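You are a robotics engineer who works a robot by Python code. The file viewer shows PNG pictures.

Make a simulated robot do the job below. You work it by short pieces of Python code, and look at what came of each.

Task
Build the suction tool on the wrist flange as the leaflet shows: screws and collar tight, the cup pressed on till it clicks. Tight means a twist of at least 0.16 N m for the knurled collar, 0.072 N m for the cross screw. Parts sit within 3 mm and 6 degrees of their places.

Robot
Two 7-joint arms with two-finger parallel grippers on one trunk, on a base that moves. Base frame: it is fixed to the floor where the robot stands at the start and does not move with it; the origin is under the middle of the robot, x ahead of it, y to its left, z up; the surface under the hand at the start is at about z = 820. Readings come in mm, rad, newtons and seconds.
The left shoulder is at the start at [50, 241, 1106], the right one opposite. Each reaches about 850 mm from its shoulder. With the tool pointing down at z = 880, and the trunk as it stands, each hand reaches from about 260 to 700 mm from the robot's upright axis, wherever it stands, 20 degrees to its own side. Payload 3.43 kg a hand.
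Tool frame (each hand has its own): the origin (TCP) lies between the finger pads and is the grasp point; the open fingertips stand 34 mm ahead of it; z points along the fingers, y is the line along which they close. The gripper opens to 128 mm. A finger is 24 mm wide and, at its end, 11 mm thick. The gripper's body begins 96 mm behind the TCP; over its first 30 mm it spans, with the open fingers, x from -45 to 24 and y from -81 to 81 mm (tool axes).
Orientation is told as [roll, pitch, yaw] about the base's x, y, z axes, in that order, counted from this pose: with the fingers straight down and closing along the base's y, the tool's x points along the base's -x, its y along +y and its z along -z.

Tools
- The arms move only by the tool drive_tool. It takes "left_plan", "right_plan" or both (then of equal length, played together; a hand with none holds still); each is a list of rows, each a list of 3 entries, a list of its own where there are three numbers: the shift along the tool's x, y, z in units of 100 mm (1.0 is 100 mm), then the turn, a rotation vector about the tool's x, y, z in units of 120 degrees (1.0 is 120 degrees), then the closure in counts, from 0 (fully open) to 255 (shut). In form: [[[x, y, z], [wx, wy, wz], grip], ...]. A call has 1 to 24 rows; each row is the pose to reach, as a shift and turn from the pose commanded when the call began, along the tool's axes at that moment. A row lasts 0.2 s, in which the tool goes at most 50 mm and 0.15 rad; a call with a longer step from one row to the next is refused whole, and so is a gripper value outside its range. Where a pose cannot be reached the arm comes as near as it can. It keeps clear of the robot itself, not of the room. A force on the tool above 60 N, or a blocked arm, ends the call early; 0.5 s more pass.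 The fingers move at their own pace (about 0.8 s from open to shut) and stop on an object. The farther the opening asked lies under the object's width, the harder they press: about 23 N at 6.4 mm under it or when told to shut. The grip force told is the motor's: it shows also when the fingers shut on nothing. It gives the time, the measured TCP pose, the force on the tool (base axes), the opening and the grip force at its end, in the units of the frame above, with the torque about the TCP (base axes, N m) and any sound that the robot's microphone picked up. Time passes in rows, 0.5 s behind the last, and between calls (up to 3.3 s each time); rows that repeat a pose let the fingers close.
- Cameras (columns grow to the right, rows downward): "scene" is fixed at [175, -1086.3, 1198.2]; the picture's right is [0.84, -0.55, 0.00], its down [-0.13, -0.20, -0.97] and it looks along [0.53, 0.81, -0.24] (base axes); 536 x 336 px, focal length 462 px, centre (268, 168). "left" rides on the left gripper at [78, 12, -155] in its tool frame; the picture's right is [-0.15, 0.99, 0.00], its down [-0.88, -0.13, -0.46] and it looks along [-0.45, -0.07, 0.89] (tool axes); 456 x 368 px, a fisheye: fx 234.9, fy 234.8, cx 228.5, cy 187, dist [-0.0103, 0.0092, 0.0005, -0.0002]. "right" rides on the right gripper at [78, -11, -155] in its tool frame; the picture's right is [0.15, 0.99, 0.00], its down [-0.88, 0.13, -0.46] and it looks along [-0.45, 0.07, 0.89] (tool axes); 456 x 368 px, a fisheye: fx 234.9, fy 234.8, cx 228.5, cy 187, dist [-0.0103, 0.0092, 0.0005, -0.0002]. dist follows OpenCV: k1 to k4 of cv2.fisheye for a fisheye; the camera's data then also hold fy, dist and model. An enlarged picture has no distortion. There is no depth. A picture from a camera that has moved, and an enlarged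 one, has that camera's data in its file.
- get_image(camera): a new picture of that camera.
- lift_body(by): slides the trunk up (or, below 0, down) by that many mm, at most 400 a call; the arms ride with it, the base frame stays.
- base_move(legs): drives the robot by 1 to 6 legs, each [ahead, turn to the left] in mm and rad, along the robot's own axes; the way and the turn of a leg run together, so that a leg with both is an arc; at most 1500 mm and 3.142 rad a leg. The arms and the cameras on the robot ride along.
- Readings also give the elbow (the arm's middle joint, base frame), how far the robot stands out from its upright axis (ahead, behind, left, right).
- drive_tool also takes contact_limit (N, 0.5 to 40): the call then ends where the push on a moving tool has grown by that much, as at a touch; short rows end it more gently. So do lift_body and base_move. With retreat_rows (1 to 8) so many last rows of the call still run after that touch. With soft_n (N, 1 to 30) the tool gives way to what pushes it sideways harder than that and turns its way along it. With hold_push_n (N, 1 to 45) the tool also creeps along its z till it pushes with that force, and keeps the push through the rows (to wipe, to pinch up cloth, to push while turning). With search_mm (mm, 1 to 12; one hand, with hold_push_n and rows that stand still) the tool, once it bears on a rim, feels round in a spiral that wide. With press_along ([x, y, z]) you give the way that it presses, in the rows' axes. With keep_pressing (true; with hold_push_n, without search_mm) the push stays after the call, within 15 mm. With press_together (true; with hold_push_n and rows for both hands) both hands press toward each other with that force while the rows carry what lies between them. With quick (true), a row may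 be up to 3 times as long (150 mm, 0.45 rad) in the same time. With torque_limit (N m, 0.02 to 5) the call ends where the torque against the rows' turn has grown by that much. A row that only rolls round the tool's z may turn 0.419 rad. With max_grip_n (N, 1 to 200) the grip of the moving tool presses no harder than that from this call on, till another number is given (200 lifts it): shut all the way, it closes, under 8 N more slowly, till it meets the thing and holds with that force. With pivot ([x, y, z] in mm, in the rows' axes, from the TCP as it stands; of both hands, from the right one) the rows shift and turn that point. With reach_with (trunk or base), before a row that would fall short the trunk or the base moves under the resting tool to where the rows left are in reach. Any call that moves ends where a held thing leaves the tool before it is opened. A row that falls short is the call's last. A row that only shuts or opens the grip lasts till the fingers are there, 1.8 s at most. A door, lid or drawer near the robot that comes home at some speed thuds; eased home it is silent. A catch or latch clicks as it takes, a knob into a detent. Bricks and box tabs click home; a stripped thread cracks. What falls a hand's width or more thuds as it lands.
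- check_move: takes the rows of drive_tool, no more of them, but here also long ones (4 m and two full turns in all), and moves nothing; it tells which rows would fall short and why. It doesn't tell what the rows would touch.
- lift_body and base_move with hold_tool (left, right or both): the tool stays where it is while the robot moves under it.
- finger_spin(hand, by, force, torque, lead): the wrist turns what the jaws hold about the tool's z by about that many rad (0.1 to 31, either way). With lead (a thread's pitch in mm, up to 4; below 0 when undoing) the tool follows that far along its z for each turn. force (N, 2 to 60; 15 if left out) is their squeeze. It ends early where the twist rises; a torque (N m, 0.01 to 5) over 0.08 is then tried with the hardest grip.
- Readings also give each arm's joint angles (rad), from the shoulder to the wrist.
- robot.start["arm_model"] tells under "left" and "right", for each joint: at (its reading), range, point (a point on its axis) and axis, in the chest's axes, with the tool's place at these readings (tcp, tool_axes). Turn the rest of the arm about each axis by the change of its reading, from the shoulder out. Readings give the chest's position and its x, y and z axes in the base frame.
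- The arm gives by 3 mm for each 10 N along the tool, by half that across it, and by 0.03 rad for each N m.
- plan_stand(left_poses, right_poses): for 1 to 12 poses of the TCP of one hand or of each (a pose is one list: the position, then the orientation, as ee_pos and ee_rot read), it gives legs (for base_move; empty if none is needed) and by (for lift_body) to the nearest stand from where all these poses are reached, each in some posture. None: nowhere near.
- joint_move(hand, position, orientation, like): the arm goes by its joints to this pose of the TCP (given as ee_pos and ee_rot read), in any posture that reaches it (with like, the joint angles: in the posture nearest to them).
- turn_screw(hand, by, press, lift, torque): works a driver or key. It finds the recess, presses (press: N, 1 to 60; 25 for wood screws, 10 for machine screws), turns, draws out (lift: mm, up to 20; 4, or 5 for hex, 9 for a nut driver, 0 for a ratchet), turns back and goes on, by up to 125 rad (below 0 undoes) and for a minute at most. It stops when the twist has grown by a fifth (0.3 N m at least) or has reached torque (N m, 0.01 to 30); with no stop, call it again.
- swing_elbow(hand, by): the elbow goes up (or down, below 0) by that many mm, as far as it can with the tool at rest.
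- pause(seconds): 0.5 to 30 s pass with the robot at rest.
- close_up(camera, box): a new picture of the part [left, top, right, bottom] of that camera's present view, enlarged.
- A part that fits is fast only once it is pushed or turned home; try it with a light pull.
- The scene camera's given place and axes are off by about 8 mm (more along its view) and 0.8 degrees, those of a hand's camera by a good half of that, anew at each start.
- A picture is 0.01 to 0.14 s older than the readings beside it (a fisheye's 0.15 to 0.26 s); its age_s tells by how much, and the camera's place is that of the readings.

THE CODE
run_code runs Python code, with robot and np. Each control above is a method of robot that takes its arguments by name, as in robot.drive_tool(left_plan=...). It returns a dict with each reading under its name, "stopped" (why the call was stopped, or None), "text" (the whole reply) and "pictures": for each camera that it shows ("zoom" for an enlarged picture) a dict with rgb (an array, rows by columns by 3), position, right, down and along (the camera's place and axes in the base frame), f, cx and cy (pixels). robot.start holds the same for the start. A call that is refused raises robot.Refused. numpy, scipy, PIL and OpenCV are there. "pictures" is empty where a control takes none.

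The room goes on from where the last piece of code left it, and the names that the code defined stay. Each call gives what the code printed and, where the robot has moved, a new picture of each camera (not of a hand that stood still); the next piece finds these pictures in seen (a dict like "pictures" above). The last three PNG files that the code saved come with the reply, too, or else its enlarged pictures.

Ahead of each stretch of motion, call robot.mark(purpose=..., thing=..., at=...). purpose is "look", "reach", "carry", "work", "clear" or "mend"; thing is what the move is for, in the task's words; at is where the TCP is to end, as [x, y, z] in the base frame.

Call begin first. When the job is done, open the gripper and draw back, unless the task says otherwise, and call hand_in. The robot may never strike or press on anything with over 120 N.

Request:
begin()

```text
The code runs in /workdir/runs/start0.
t: 0.0
left_ee_pos: [286.8, 236.5, 1117.8]
left_ee_rot: [0.0, 0.0, 0.0]
left_ft_force: [-0.3, 0.1, 0.1]
left_ft_torque: [0.0, 0.03, 0.01]
left_gripper_width: 127.7
left_grasp_force: 0.0
left_joint angles: [-0.168, 2.274, 0.85, 2.08, -0.674, 1.656, -2.215]
left_elbow: [100.4, 468.0, 1313.0]
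right_ee_pos: [439.3, -26.2, 1051.4]
right_ee_rot: [-0.001, 0.001, 0.0]
right_ft_force: [0.2, -0.9, 0.0]
right_ft_torque: [-0.03, -0.02, 0.04]
right_gripper_width: 127.9
right_grasp_force: 0.2
right_joint angles: [1.906, 0.25, -1.438, 1.468, -1.26, 1.81, -1.864]
right_elbow: [336.0, -297.2, 1210.3]
trunk travel left (down, up): [-277.0, 124.0]
robot x, y, heading: [-0.3, -0.6, 0.004]
stands out: [485.0, 280.0, 540.0, 360.0]
chest position: [-0.2, -0.4, 1105.9]
chest axes: [[1.0, 0.0, 0.0], [0.0, 1.0, 0.0], [0.0, 0.0, 1.0]]
at 0 s; pictures: scene, right, left
```

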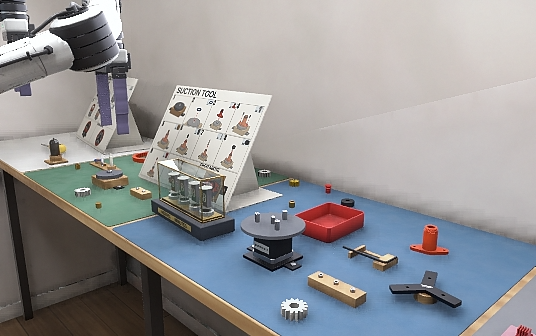

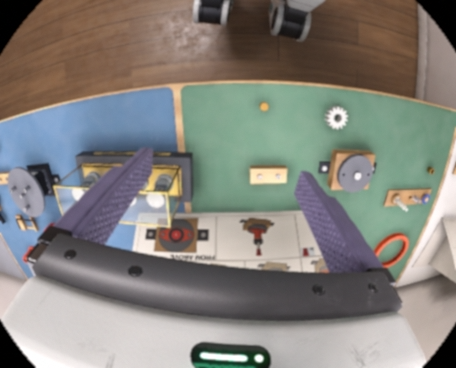

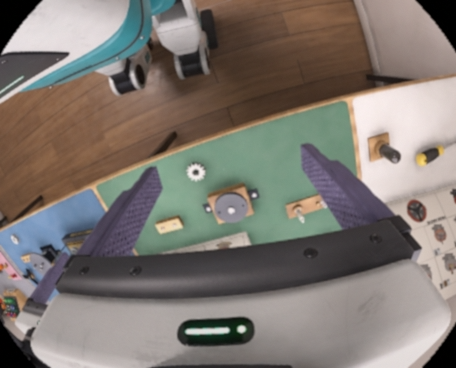

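```python
import cv2, json
from PIL import Image
print(robot.start.keys())
print({k:(v if k!='rgb' else v.shape) for k,v in robot.start['pictures']['scene'].items()})
r=robot.close_up(camera='scene', box=[135,75,285,215])
z=r['pictures']['zoom']
print({k:(v if k!='rgb' else v.shape) for k,v in z.items()})
print(r['text'])
print(robot.start['arm_model'])
```

```text
dict_keys(['stopped', 'text', 't', 'left_ee_pos', 'left_ee_rot', 'left_ft_force', 'left_ft_torque', 'left_gripper_width', 'left_grasp_force', 'left_joint angles', 'left_elbow', 'right_ee_pos', 'right_ee_rot', 'right_ft_force', 'right_ft_torque', 'right_gripper_width', 'right_grasp_force', 'right_joint angles', 'right_elbow', 'trunk travel left (down, up)', 'robot x, y, heading', 'stands out', 'chest position', 'chest axes', 'pictures', 'arm_model'])
{'position': array([  175. , -1086.3,  1198.2]), 'right': array([ 0.8356, -0.5494,  0.    ]), 'down': array([-0.1334, -0.2029, -0.9701]), 'along': array([ 0.5329,  0.8106, -0.2428]), 'f': 461.6, 'cx': 268.0, 'cy': 168.0, 'age_s': 0.087, 'rgb': (336, 536, 3)}
{'position': array([  175. , -1086.3,  1198.2]), 'right': array([ 0.8356, -0.5494,  0.    ]), 'down': array([-0.1334, -0.2029, -0.9701]), 'along': array([ 0.5329,  0.8106, -0.2428]), 'f': 1107.8, 'cx': 407.2, 'cy': 223.2, 'age_s': 0.087, 'rgb': (336, 536, 3)}
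2.40 times; it has an f, cx and cy of its own
{'left': {'at': [-0.16842, 2.27434, 0.85015, 2.08096, -0.6744, 1.65562, -2.21482], 'range': [[-1.15192, 2.96706], [-0.40143, 2.56563], [-2.56563, 2.56563], [0.03491, 2.51327], [-2.86234, 2.86234], [-2.00713, 2.00713], [-3.00197, 3.00197]], 'point': [[50.0, 176.8, 0.0], [50.0, 241.2, 0.0], [60.1, 312.1, 59.3], [98.5, 467.8, 206.8], [165.2, 399.9, 230.5], [287.3, 237.4, 247.9], [287.3, 237.4, 192.9]], 'axis': [[0.0, -1.0, 0.0], [0.9859, 0.0, -0.1676], [-0.1084, -0.7626, -0.6378], [0.6564, 0.4269, -0.622], [-0.5986, 0.7965, -0.0851], [0.7994, 0.6008, 0.0002], [-0.0003, 0.0001, 1.0]], 'slides': [False, False, False, False, False, False, False], 'tcp': [287.4, 237.4, 11.9], 'tool_axes': [[-1.0, -0.0004, -0.0003], [-0.0004, 1.0, -0.0001], [0.0003, -0.0001, -1.0]]}, 'right': {'at': [1.9066, 0.24958, -1.4385, 1.46695, -1.261, 1.81043, -1.86454], 'range': [[-1.15192, 2.96706], [-0.40143, 2.56563], [-2.56563, 2.56563], [0.03491, 2.51327], [-2.86234, 2.86234], [-2.00713, 2.00713], [-3.00197, 3.00197]], 'point': [[50.0, -176.7, 0.0], [50.0, -241.1, 0.0], [135.1, -264.1, 29.7], [337.4, -298.5, 103.1], [382.2, -216.2, 131.8], [439.6, -26.5, 180.2], [439.6, -26.5, 125.2]], 'axis': [[0.0, -1.0, 0.0], [0.3296, 0.0, -0.9441], [0.9149, -0.247, 0.3193], [-0.3574, -0.1278, 0.9251], [0.2815, 0.9298, 0.2372], [-0.9571, 0.2898, -0.0001], [0.0001, -0.0001, -1.0]], 'slides': [False, False, False, False, False, False, False], 'tcp': [439.7, -26.5, -55.8], 'tool_axes': [[-1.0, 0.0002, -0.0001], [0.0002, 1.0, -0.0001], [0.0001, -0.0001, -1.0]]}}
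at 0 s; pictures: 002_zoom.png
```

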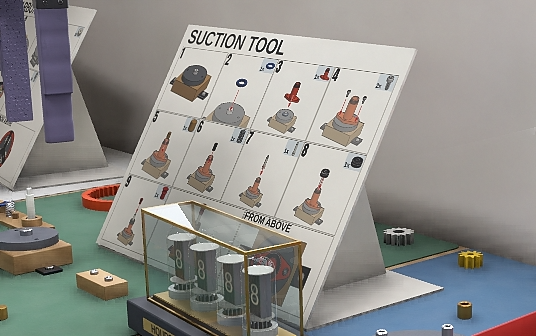

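```python
def zoom(cam, box, name=None, s=2):
    z=robot.close_up(camera=cam, box=[float(b) for b in box])['pictures']['zoom']
    if name:
        im=Image.fromarray(z['rgb']); im=im.resize((int(im.width*s),int(im.height*s)),Image.LANCZOS); im.save(name)
    return z
z1=zoom('scene',[160,88,225,132],'a.png')
z2=zoom('scene',[205,95,275,140],'b.png')
z3=zoom('scene',[150,120,220,165],'c.png')
```

```text
at 0 s; pictures: a.png, b.png, c.png
```

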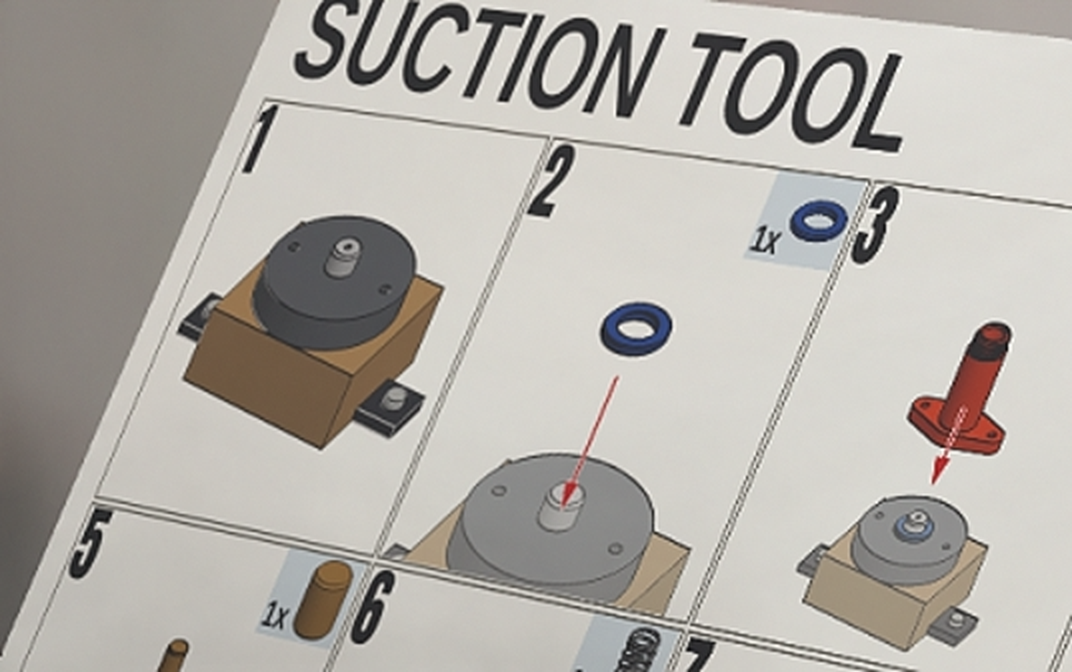

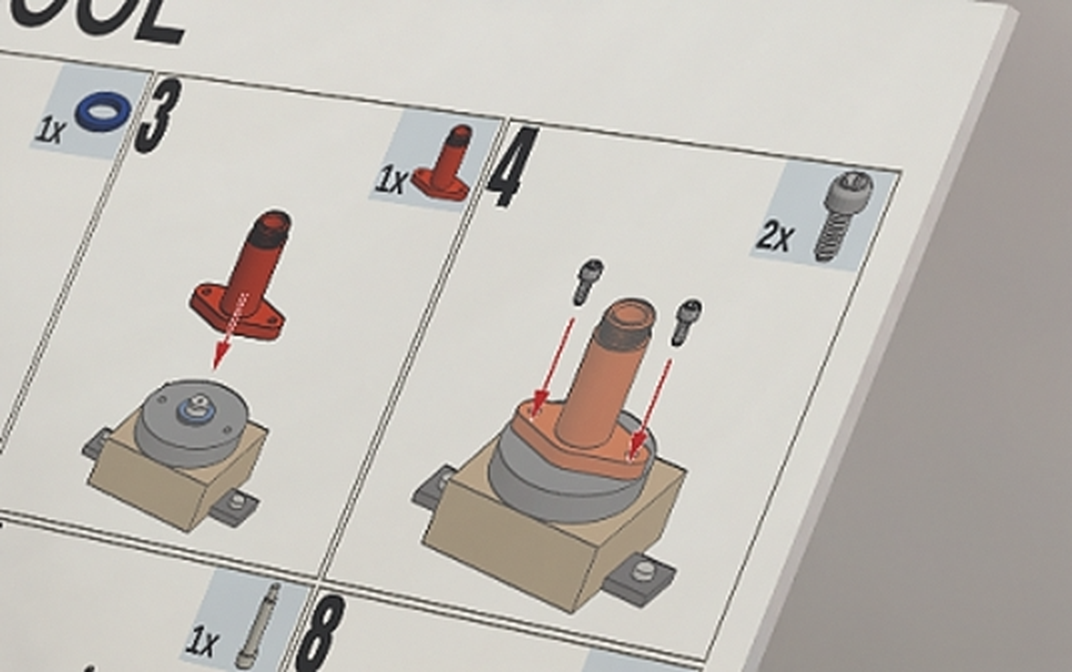

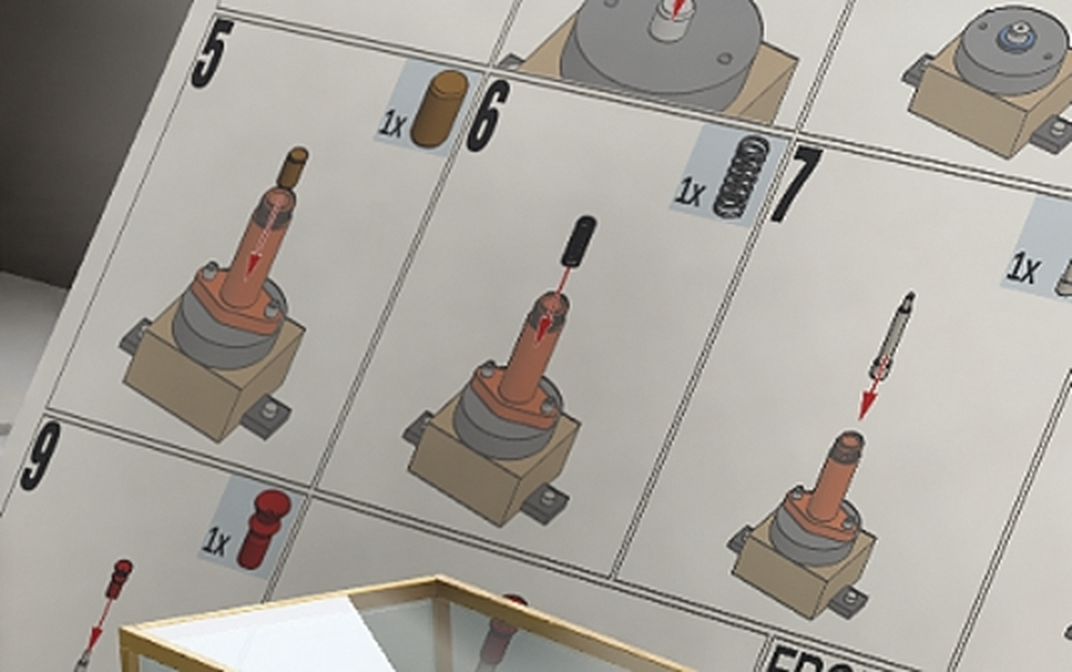

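```python
z1=zoom('scene',[195,128,265,175],'a.png')
z2=zoom('scene',[135,145,215,200],'b.png')
z3=zoom('scene',[60,140,160,215],'c.png')
```

```text
at 0 s; pictures: a.png, b.png, c.png
```

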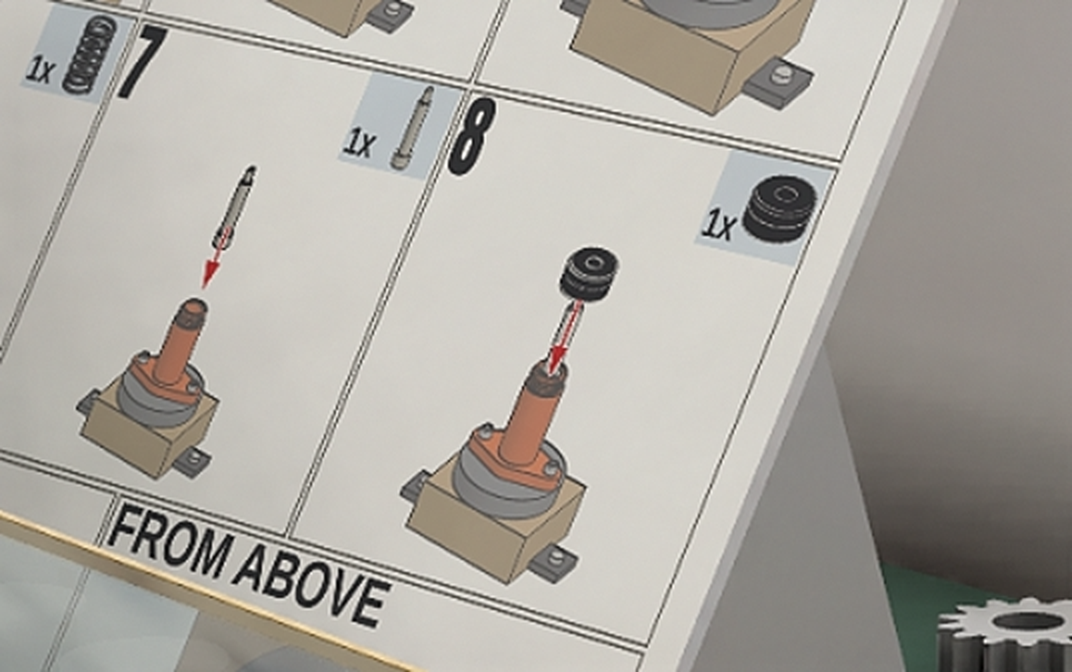

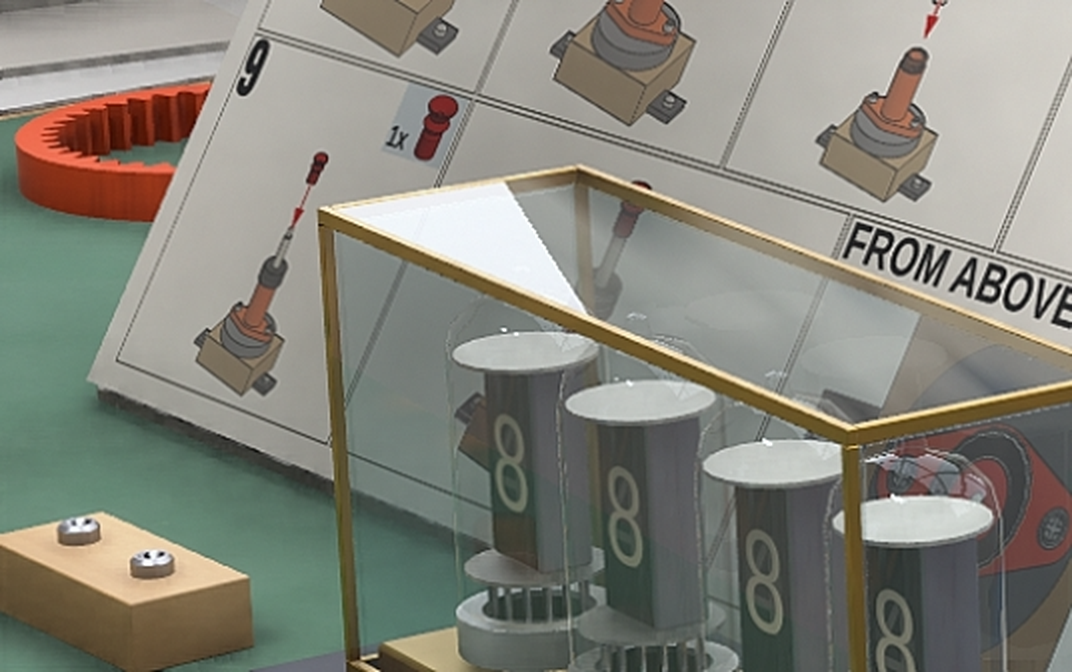

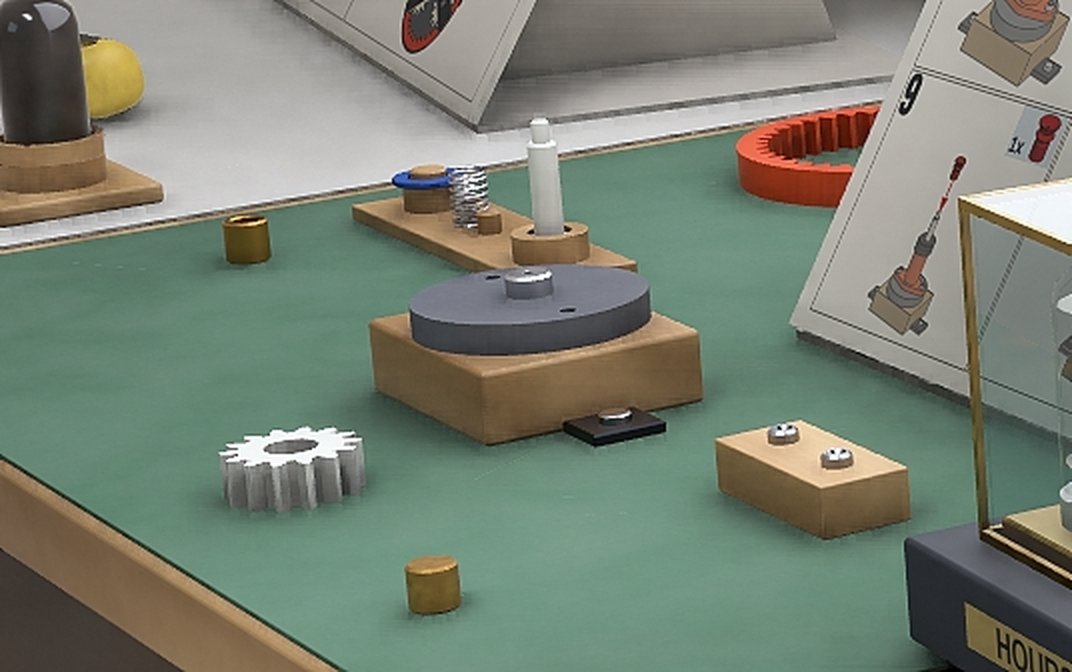

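```python
z1=zoom('scene',[245,160,375,245],'a.png')
z2=zoom('scene',[225,195,385,325],'b.png')
z3=zoom('scene',[330,205,490,320],'c.png')
```

```text
at 0 s; pictures: a.png, b.png, c.png
```

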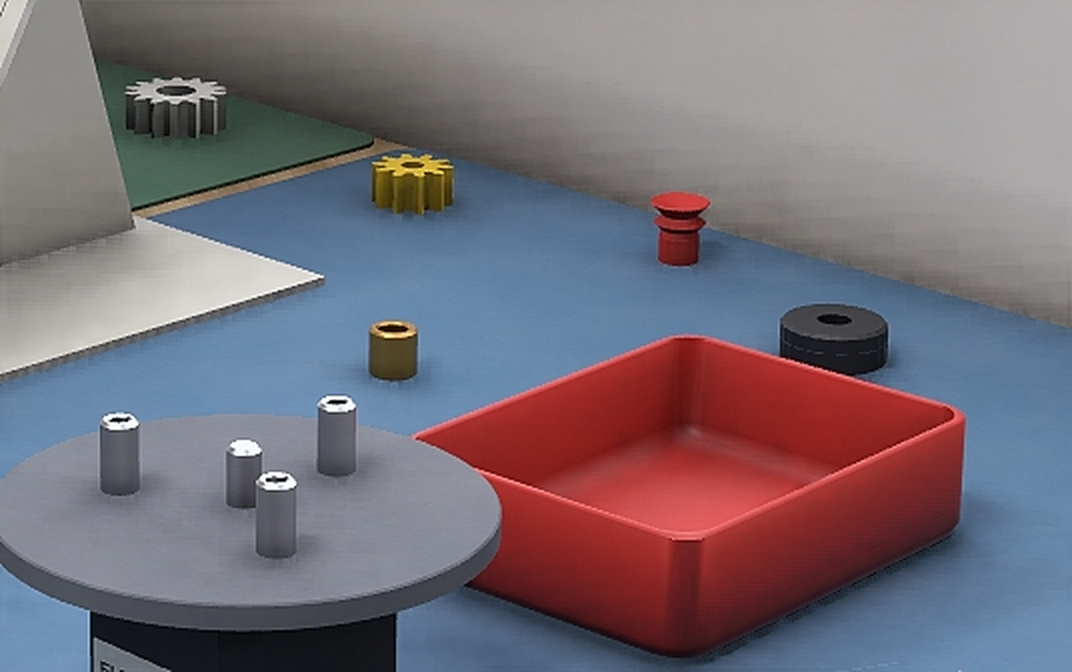

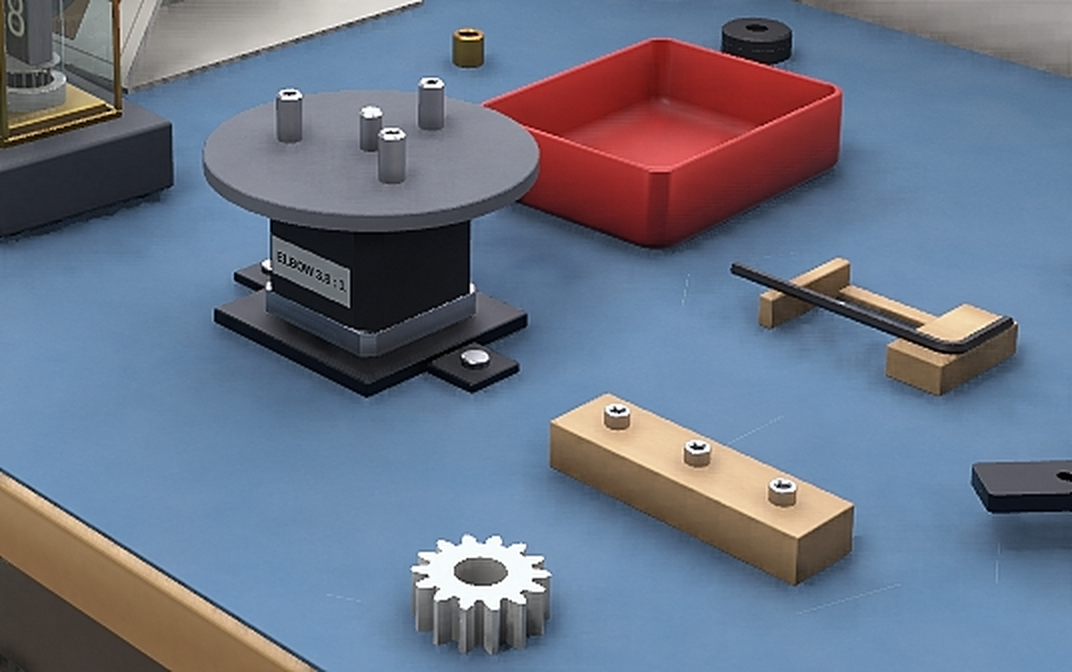

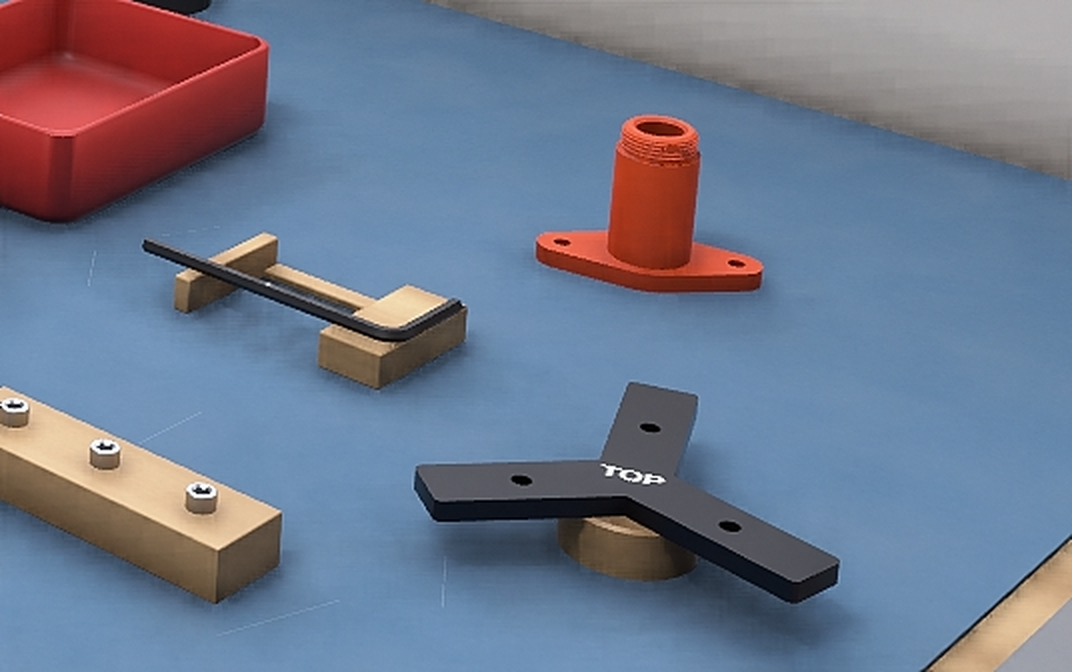

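```python
z1=zoom('right',[230,80,450,260],'a.png')
z2=zoom('left',[140,130,340,270],'b.png')
z3=zoom('right',[130,190,330,290],'c.png')
```

```text
at 0 s; pictures: a.png, b.png, c.png
```

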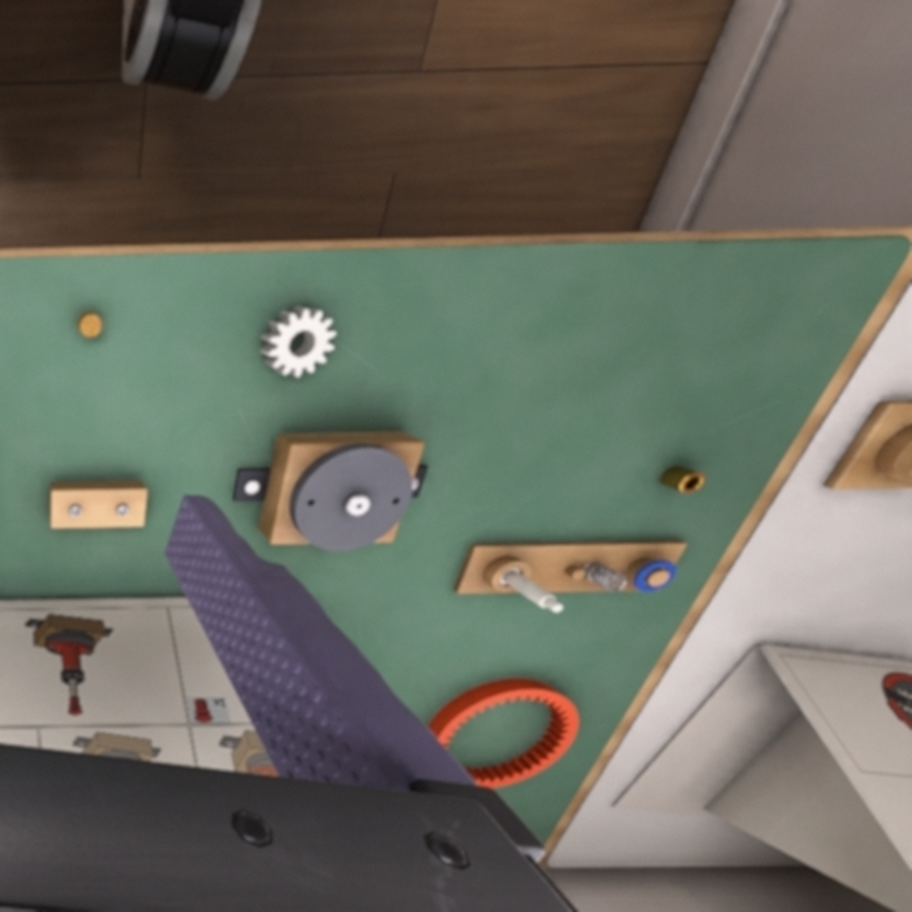

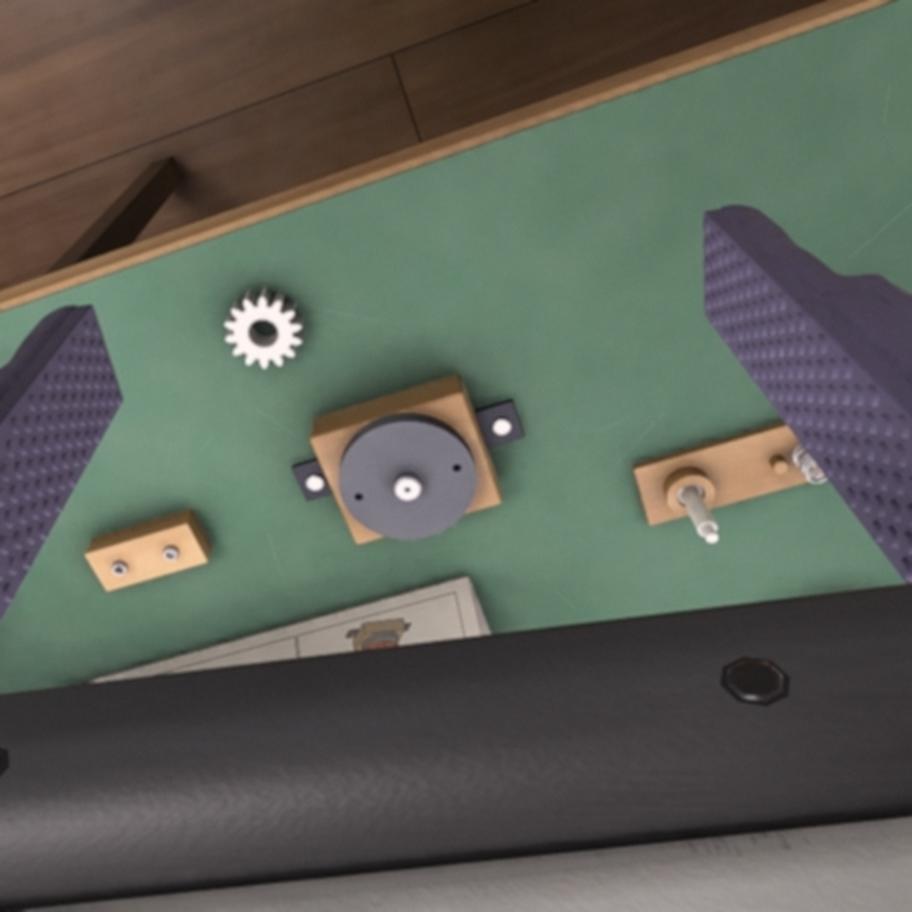

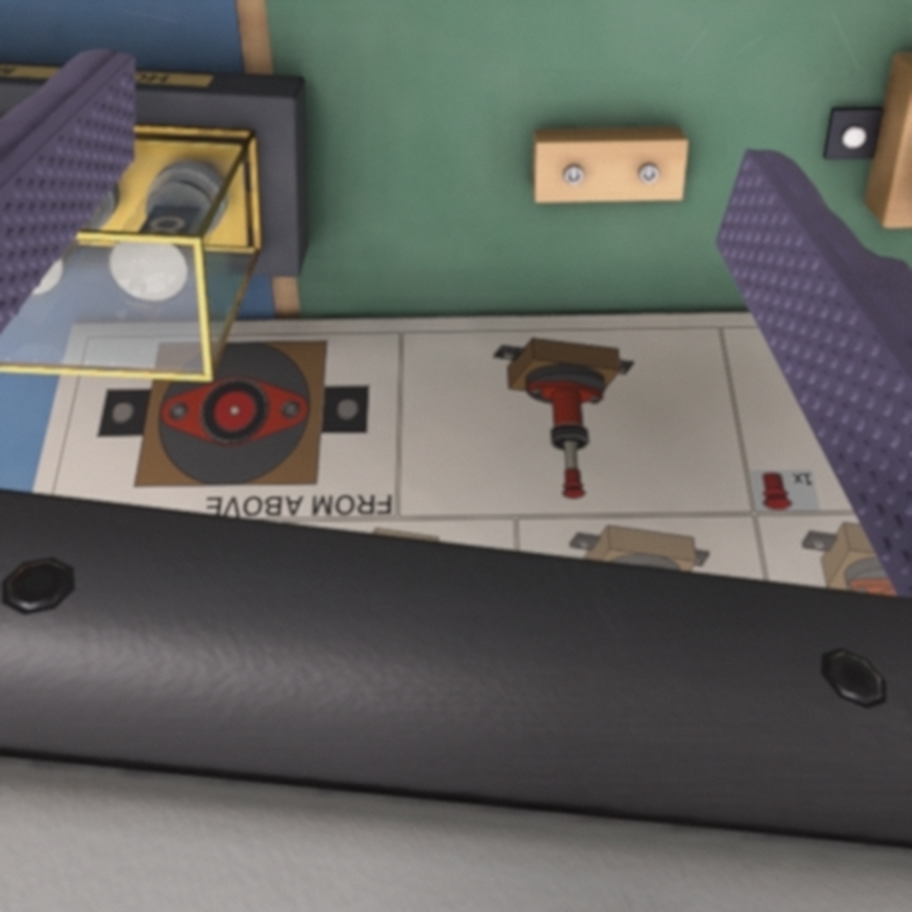

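```python
z1=zoom('scene',[30,120,100,175],'a.png')
z2=zoom('left',[340,100,456,230],'b.png')
z3=zoom('scene',[400,230,536,336],'c.png')
```

```text
at 0 s; pictures: a.png, b.png, c.png
```

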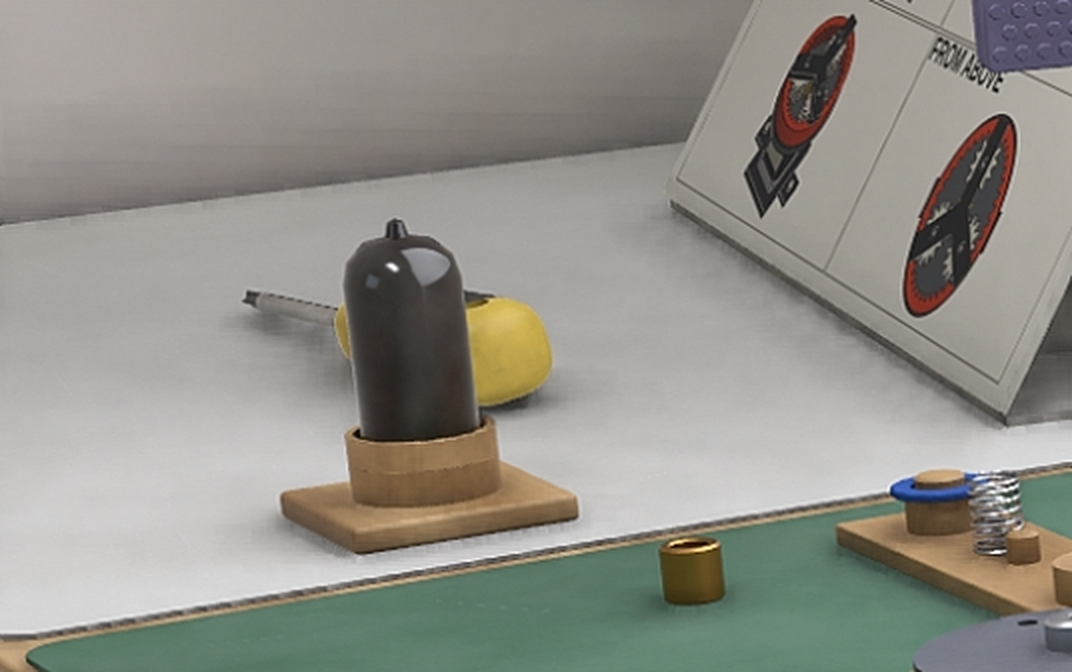

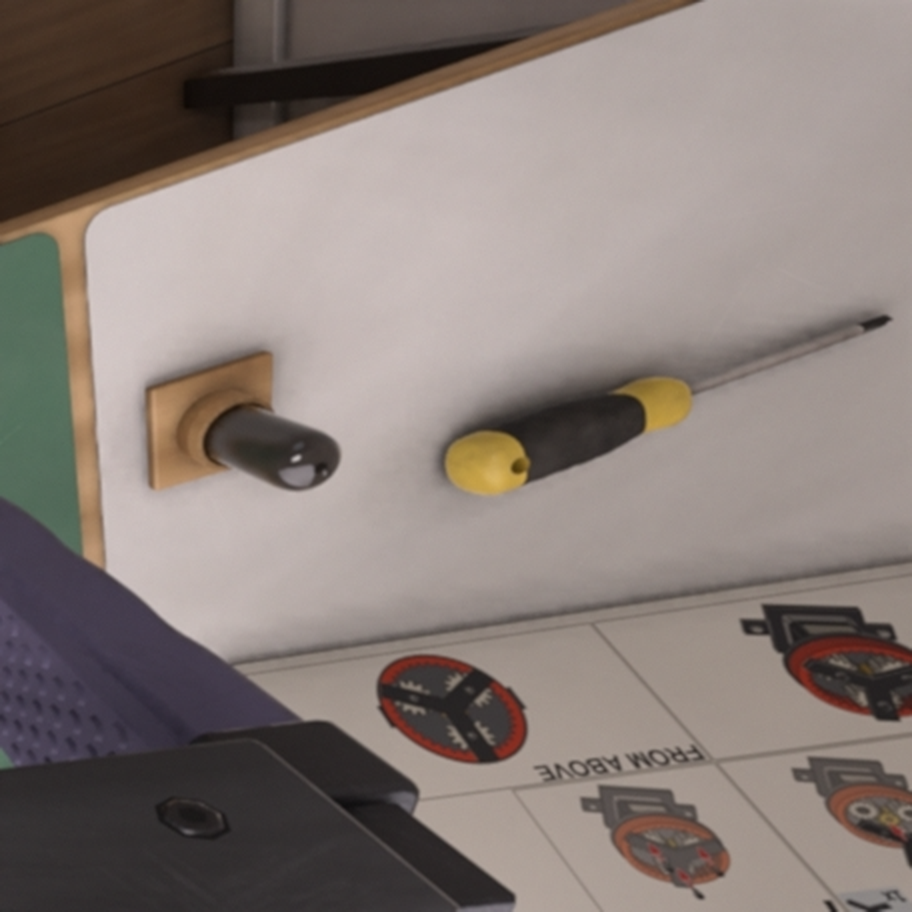

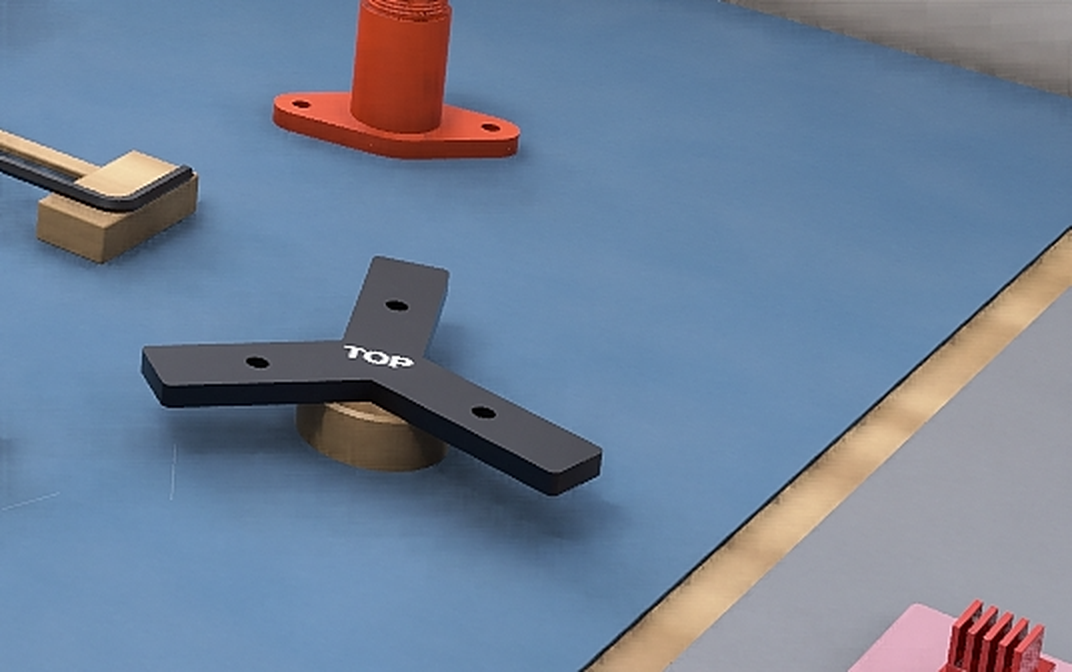

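```python
def save(rgb,name,s=2):
    im=Image.fromarray(rgb); im=im.resize((int(im.width*s),int(im.height*s)),Image.LANCZOS); im.save(name)
P0=robot.start['pictures']
save(P0['scene']['rgb'],'a.png',2.5); save(P0['left']['rgb'],'b.png',2.5); save(P0['right']['rgb'],'c.png',2.5)
for c in ['left','right']: print({k:(v if k!='rgb' else v.shape) for k,v in P0[c].items()})
print({k:(v if k!='rgb' else v.shape) for k,v in z2.items()})
```

```text
{'position': array([ 209.8,  249.7, 1274.2]), 'right': array([1.467e-01, 9.892e-01, 2.000e-04]), 'down': array([ 0.8804, -0.1307,  0.456 ]), 'along': array([ 0.451 , -0.0667, -0.89  ]), 'f': 234.9, 'cx': 228.5, 'cy': 187.0, 'fy': 234.8, 'dist': array([-0.0103,  0.0092,  0.0005, -0.0002]), 'model': 'fisheye', 'age_s': 0.216, 'rgb': (368, 456, 3)}
{'position': array([ 361.2,  -37.8, 1206.2]), 'right': array([-1.455e-01,  9.894e-01, -2.000e-04]), 'down': array([0.8805, 0.1296, 0.4559]), 'along': array([ 0.451 ,  0.0661, -0.8901]), 'f': 234.9, 'cx': 228.5, 'cy': 187.0, 'fy': 234.8, 'dist': array([-0.0103,  0.0092,  0.0005, -0.0002]), 'model': 'fisheye', 'age_s': 0.24, 'rgb': (368, 456, 3)}
{'position': array([ 209.8,  249.7, 1274.2]), 'right': array([1.467e-01, 9.892e-01, 2.000e-04]), 'down': array([ 0.8804, -0.1307,  0.456 ]), 'along': array([ 0.451 , -0.0667, -0.89  ]), 'f': 428.8, 'cx': -221.8, 'cy': 297.3, 'age_s': 0.216, 'rgb': (456, 456, 3)}
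at 0 s; pictures: a.png, b.png, c.png
```

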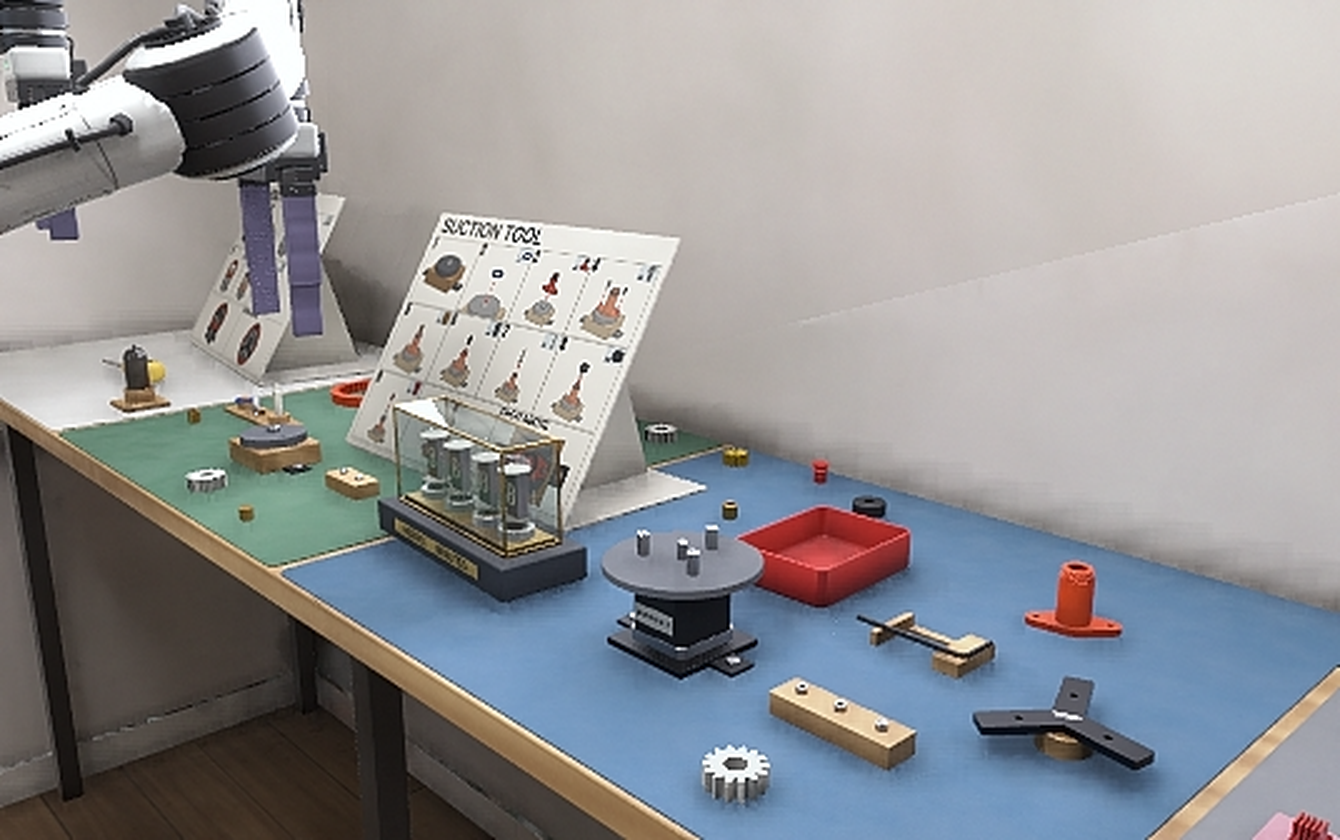

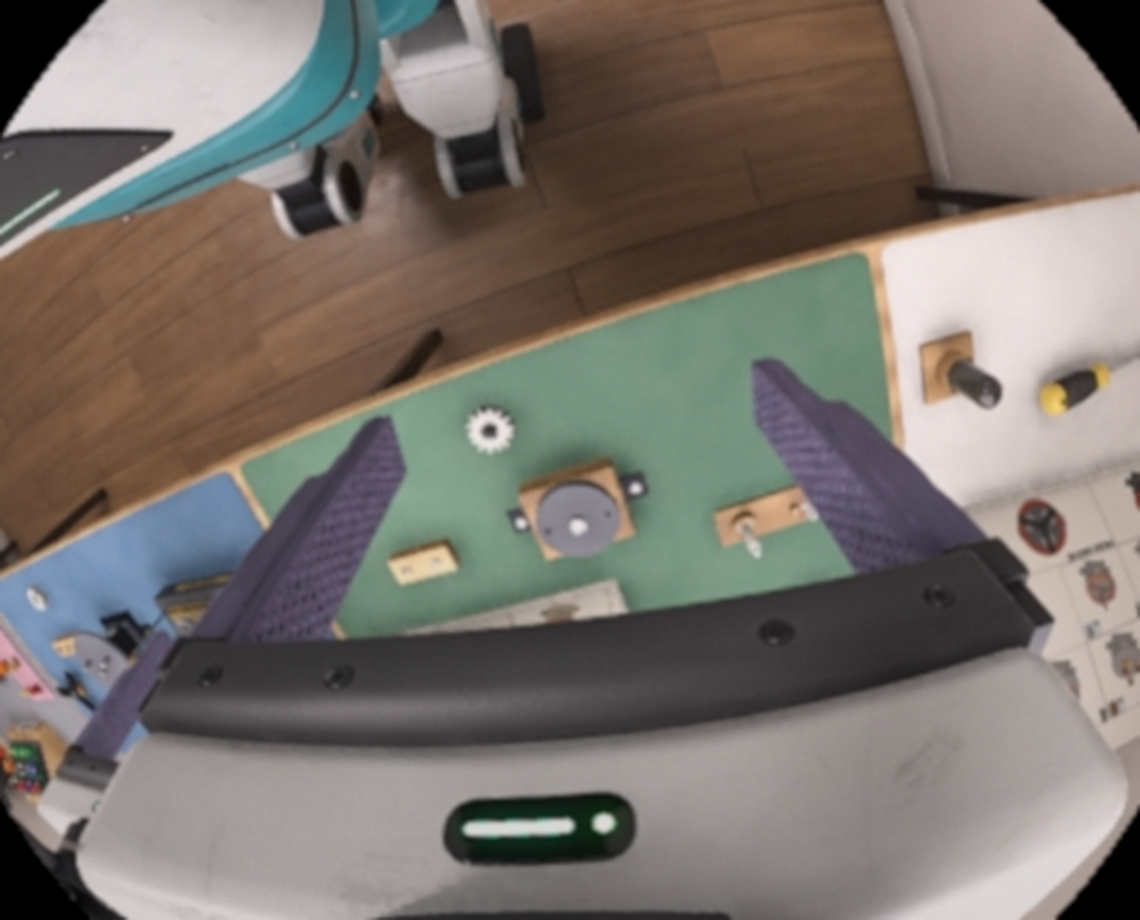

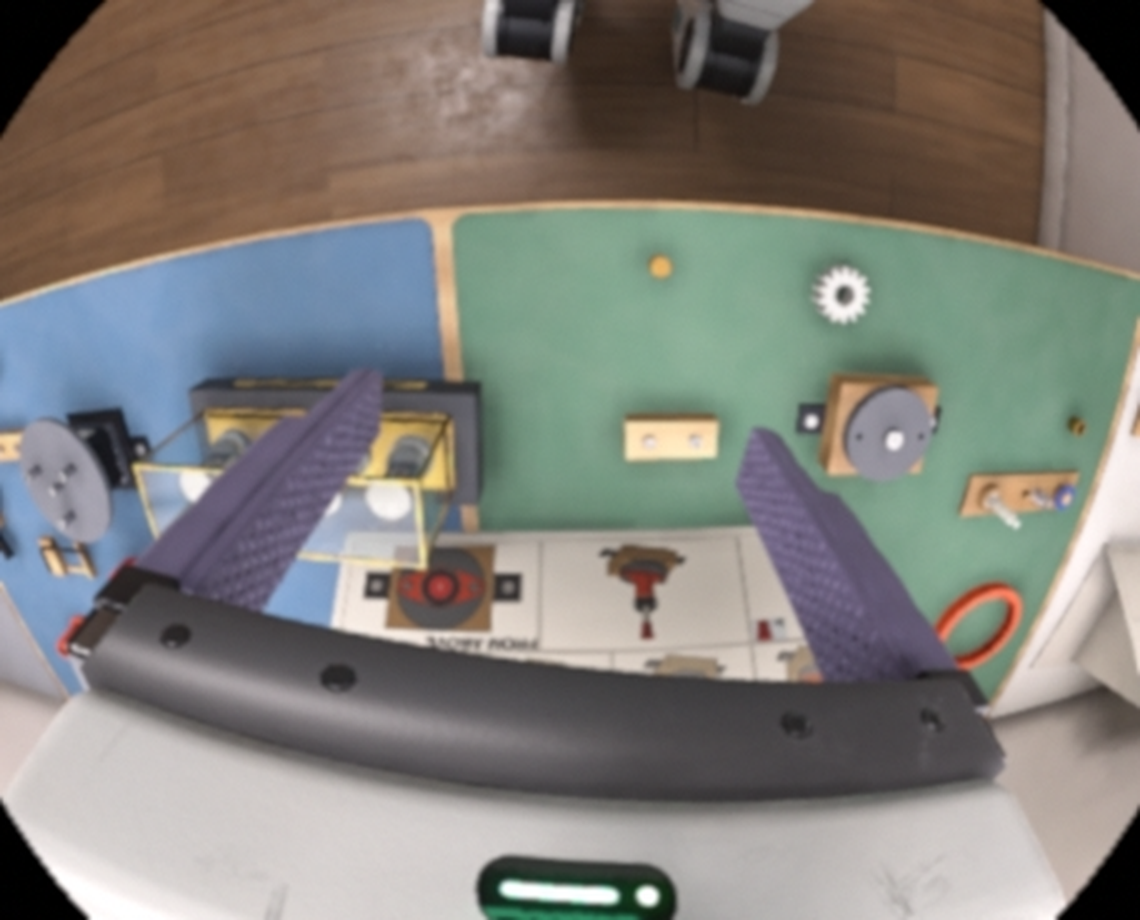

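```python
from scipy.spatial.transform import Rotation as Rot
from scipy.optimize import least_squares
np.set_printoptions(precision=2,suppress=True,linewidth=160)
R0=np.diag([-1.,1.,-1.])
def rpy2R(rpy): return Rot.from_euler('xyz',rpy).as_matrix()@R0
def R2rpy(R): return Rot.from_matrix(R@R0.T).as_euler('xyz')
def camR(p): return np.stack([p['right'],p['down'],p['along']],1)
def raycam(p,u,v):
    if p.get('model')=='fisheye':
        K=np.array([[p['f'],0,p['cx']],[0,p['fy'],p['cy']],[0,0,1.]])
        x=cv2.fisheye.undistortPoints(np.array([[[u,v]]],float),K,np.array(p['dist'],float))[0,0]
        d=np.array([x[0],x[1],1])
    else: d=np.array([(u-p['cx'])/p['f'],(v-p['cy'])/p['f'],1])
    return d/np.linalg.norm(d)
def ray(p,u,v): return np.array(p['position'],float),camR(p)@raycam(p,u,v)
def onz(p,u,v,z):
    o,d=ray(p,u,v); return o+d*(z-o[2])/d[2]
def proj(p,X):
    c=camR(p).T@(np.array(X,float)-p['position'])
    if p.get('model')=='fisheye':
        r=np.hypot(c[0],c[1]); th=np.arctan2(r,c[2]); k=p['dist']
        td=th*(1+k[0]*th**2+k[1]*th**4+k[2]*th**6+k[3]*th**8)
        return np.array([p['cx']+p['f']*td*c[0]/r,p['cy']+p['fy']*td*c[1]/r])
    return np.array([p['cx']+p['f']*c[0]/c[2],p['cy']+p['f']*c[1]/c[2]])
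def tri(rays):
    A=np.zeros((3,3));b=np.zeros(3)
    for o,d in rays:
        M=np.eye(3)-np.outer(d,d);A+=M;b+=M@o
    X=np.linalg.solve(A,b)
    return X,[float(np.linalg.norm(np.cross(X-o,d))) for o,d in rays]
S,L,Rr=P0['scene'],P0['left'],P0['right']
print('nipple',tri([ray(S,275/2.5,428/2.5),ray(L,578/2.5,526/2.5),ray(Rr,895/2.5,440/2.5)]))
for n,(u,v) in dict(filter=(246,519),body=(1073,627),cup=(821,482),collar=(869,512),edge1=(690,835),edge2=(280,570),leafbl=(347,440),leafbr=(562,528),back1=(1340,607),back2=(730,447),valve=(140,405)).items():
    print(n,onz(S,u/2.5,v/2.5,820))
print('driver',onz(z2,445/2,470/2,835),onz(z2,890/2,319/2,825))
def zat(cam,X,half,name=None,s=2,base=None):
    b=base if base is not None else robot.get_image(camera=cam)['pictures'][cam]
    u,v=proj(b,X)
    hw=half*(536/336 if cam=='scene' else 1)
    return zoom(cam,[u-hw,v-half,u+hw,v+half],name,s)
X=np.array([470,220,850])
zs=zoom('scene',[110-22,177-14,110+22,177+14],'a.png');zl=zoom('left',[231-38,207-38,231+38,207+38],'b.png');zr=zoom('right',[352-38,172-38,352+38,172+38],'c.png')
print(zs['f'],zl['f'],zr['f'])
```

```text
nipple (array([483.24, 214.2 , 865.6 ]), [14.389557384041876, 10.111090538595883, 4.539267268625379])
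filter [423.76  68.   820.  ]
body [ 901.6 -557.9  820. ]
cup [ 989.4  -152.97  820.  ]
collar [ 962.21 -259.72  820.  ]
edge1 [ 494.23 -620.88  820.  ]
edge2 [414.05 -91.94 820.  ]
leafbl [607.24 313.46 820.  ]
leafbr [ 676.35 -130.53  820.  ]
back1 [1117.12 -652.56  820.  ]
back2 [991.56  20.94 820.  ]
valve [422.87 664.4  820.  ]
driver [428.05 698.64 835.  ] [381.55 905.81 825.  ]
5538.9 1365.9 989.2
at 0 s; pictures: a.png, b.png, c.png
```

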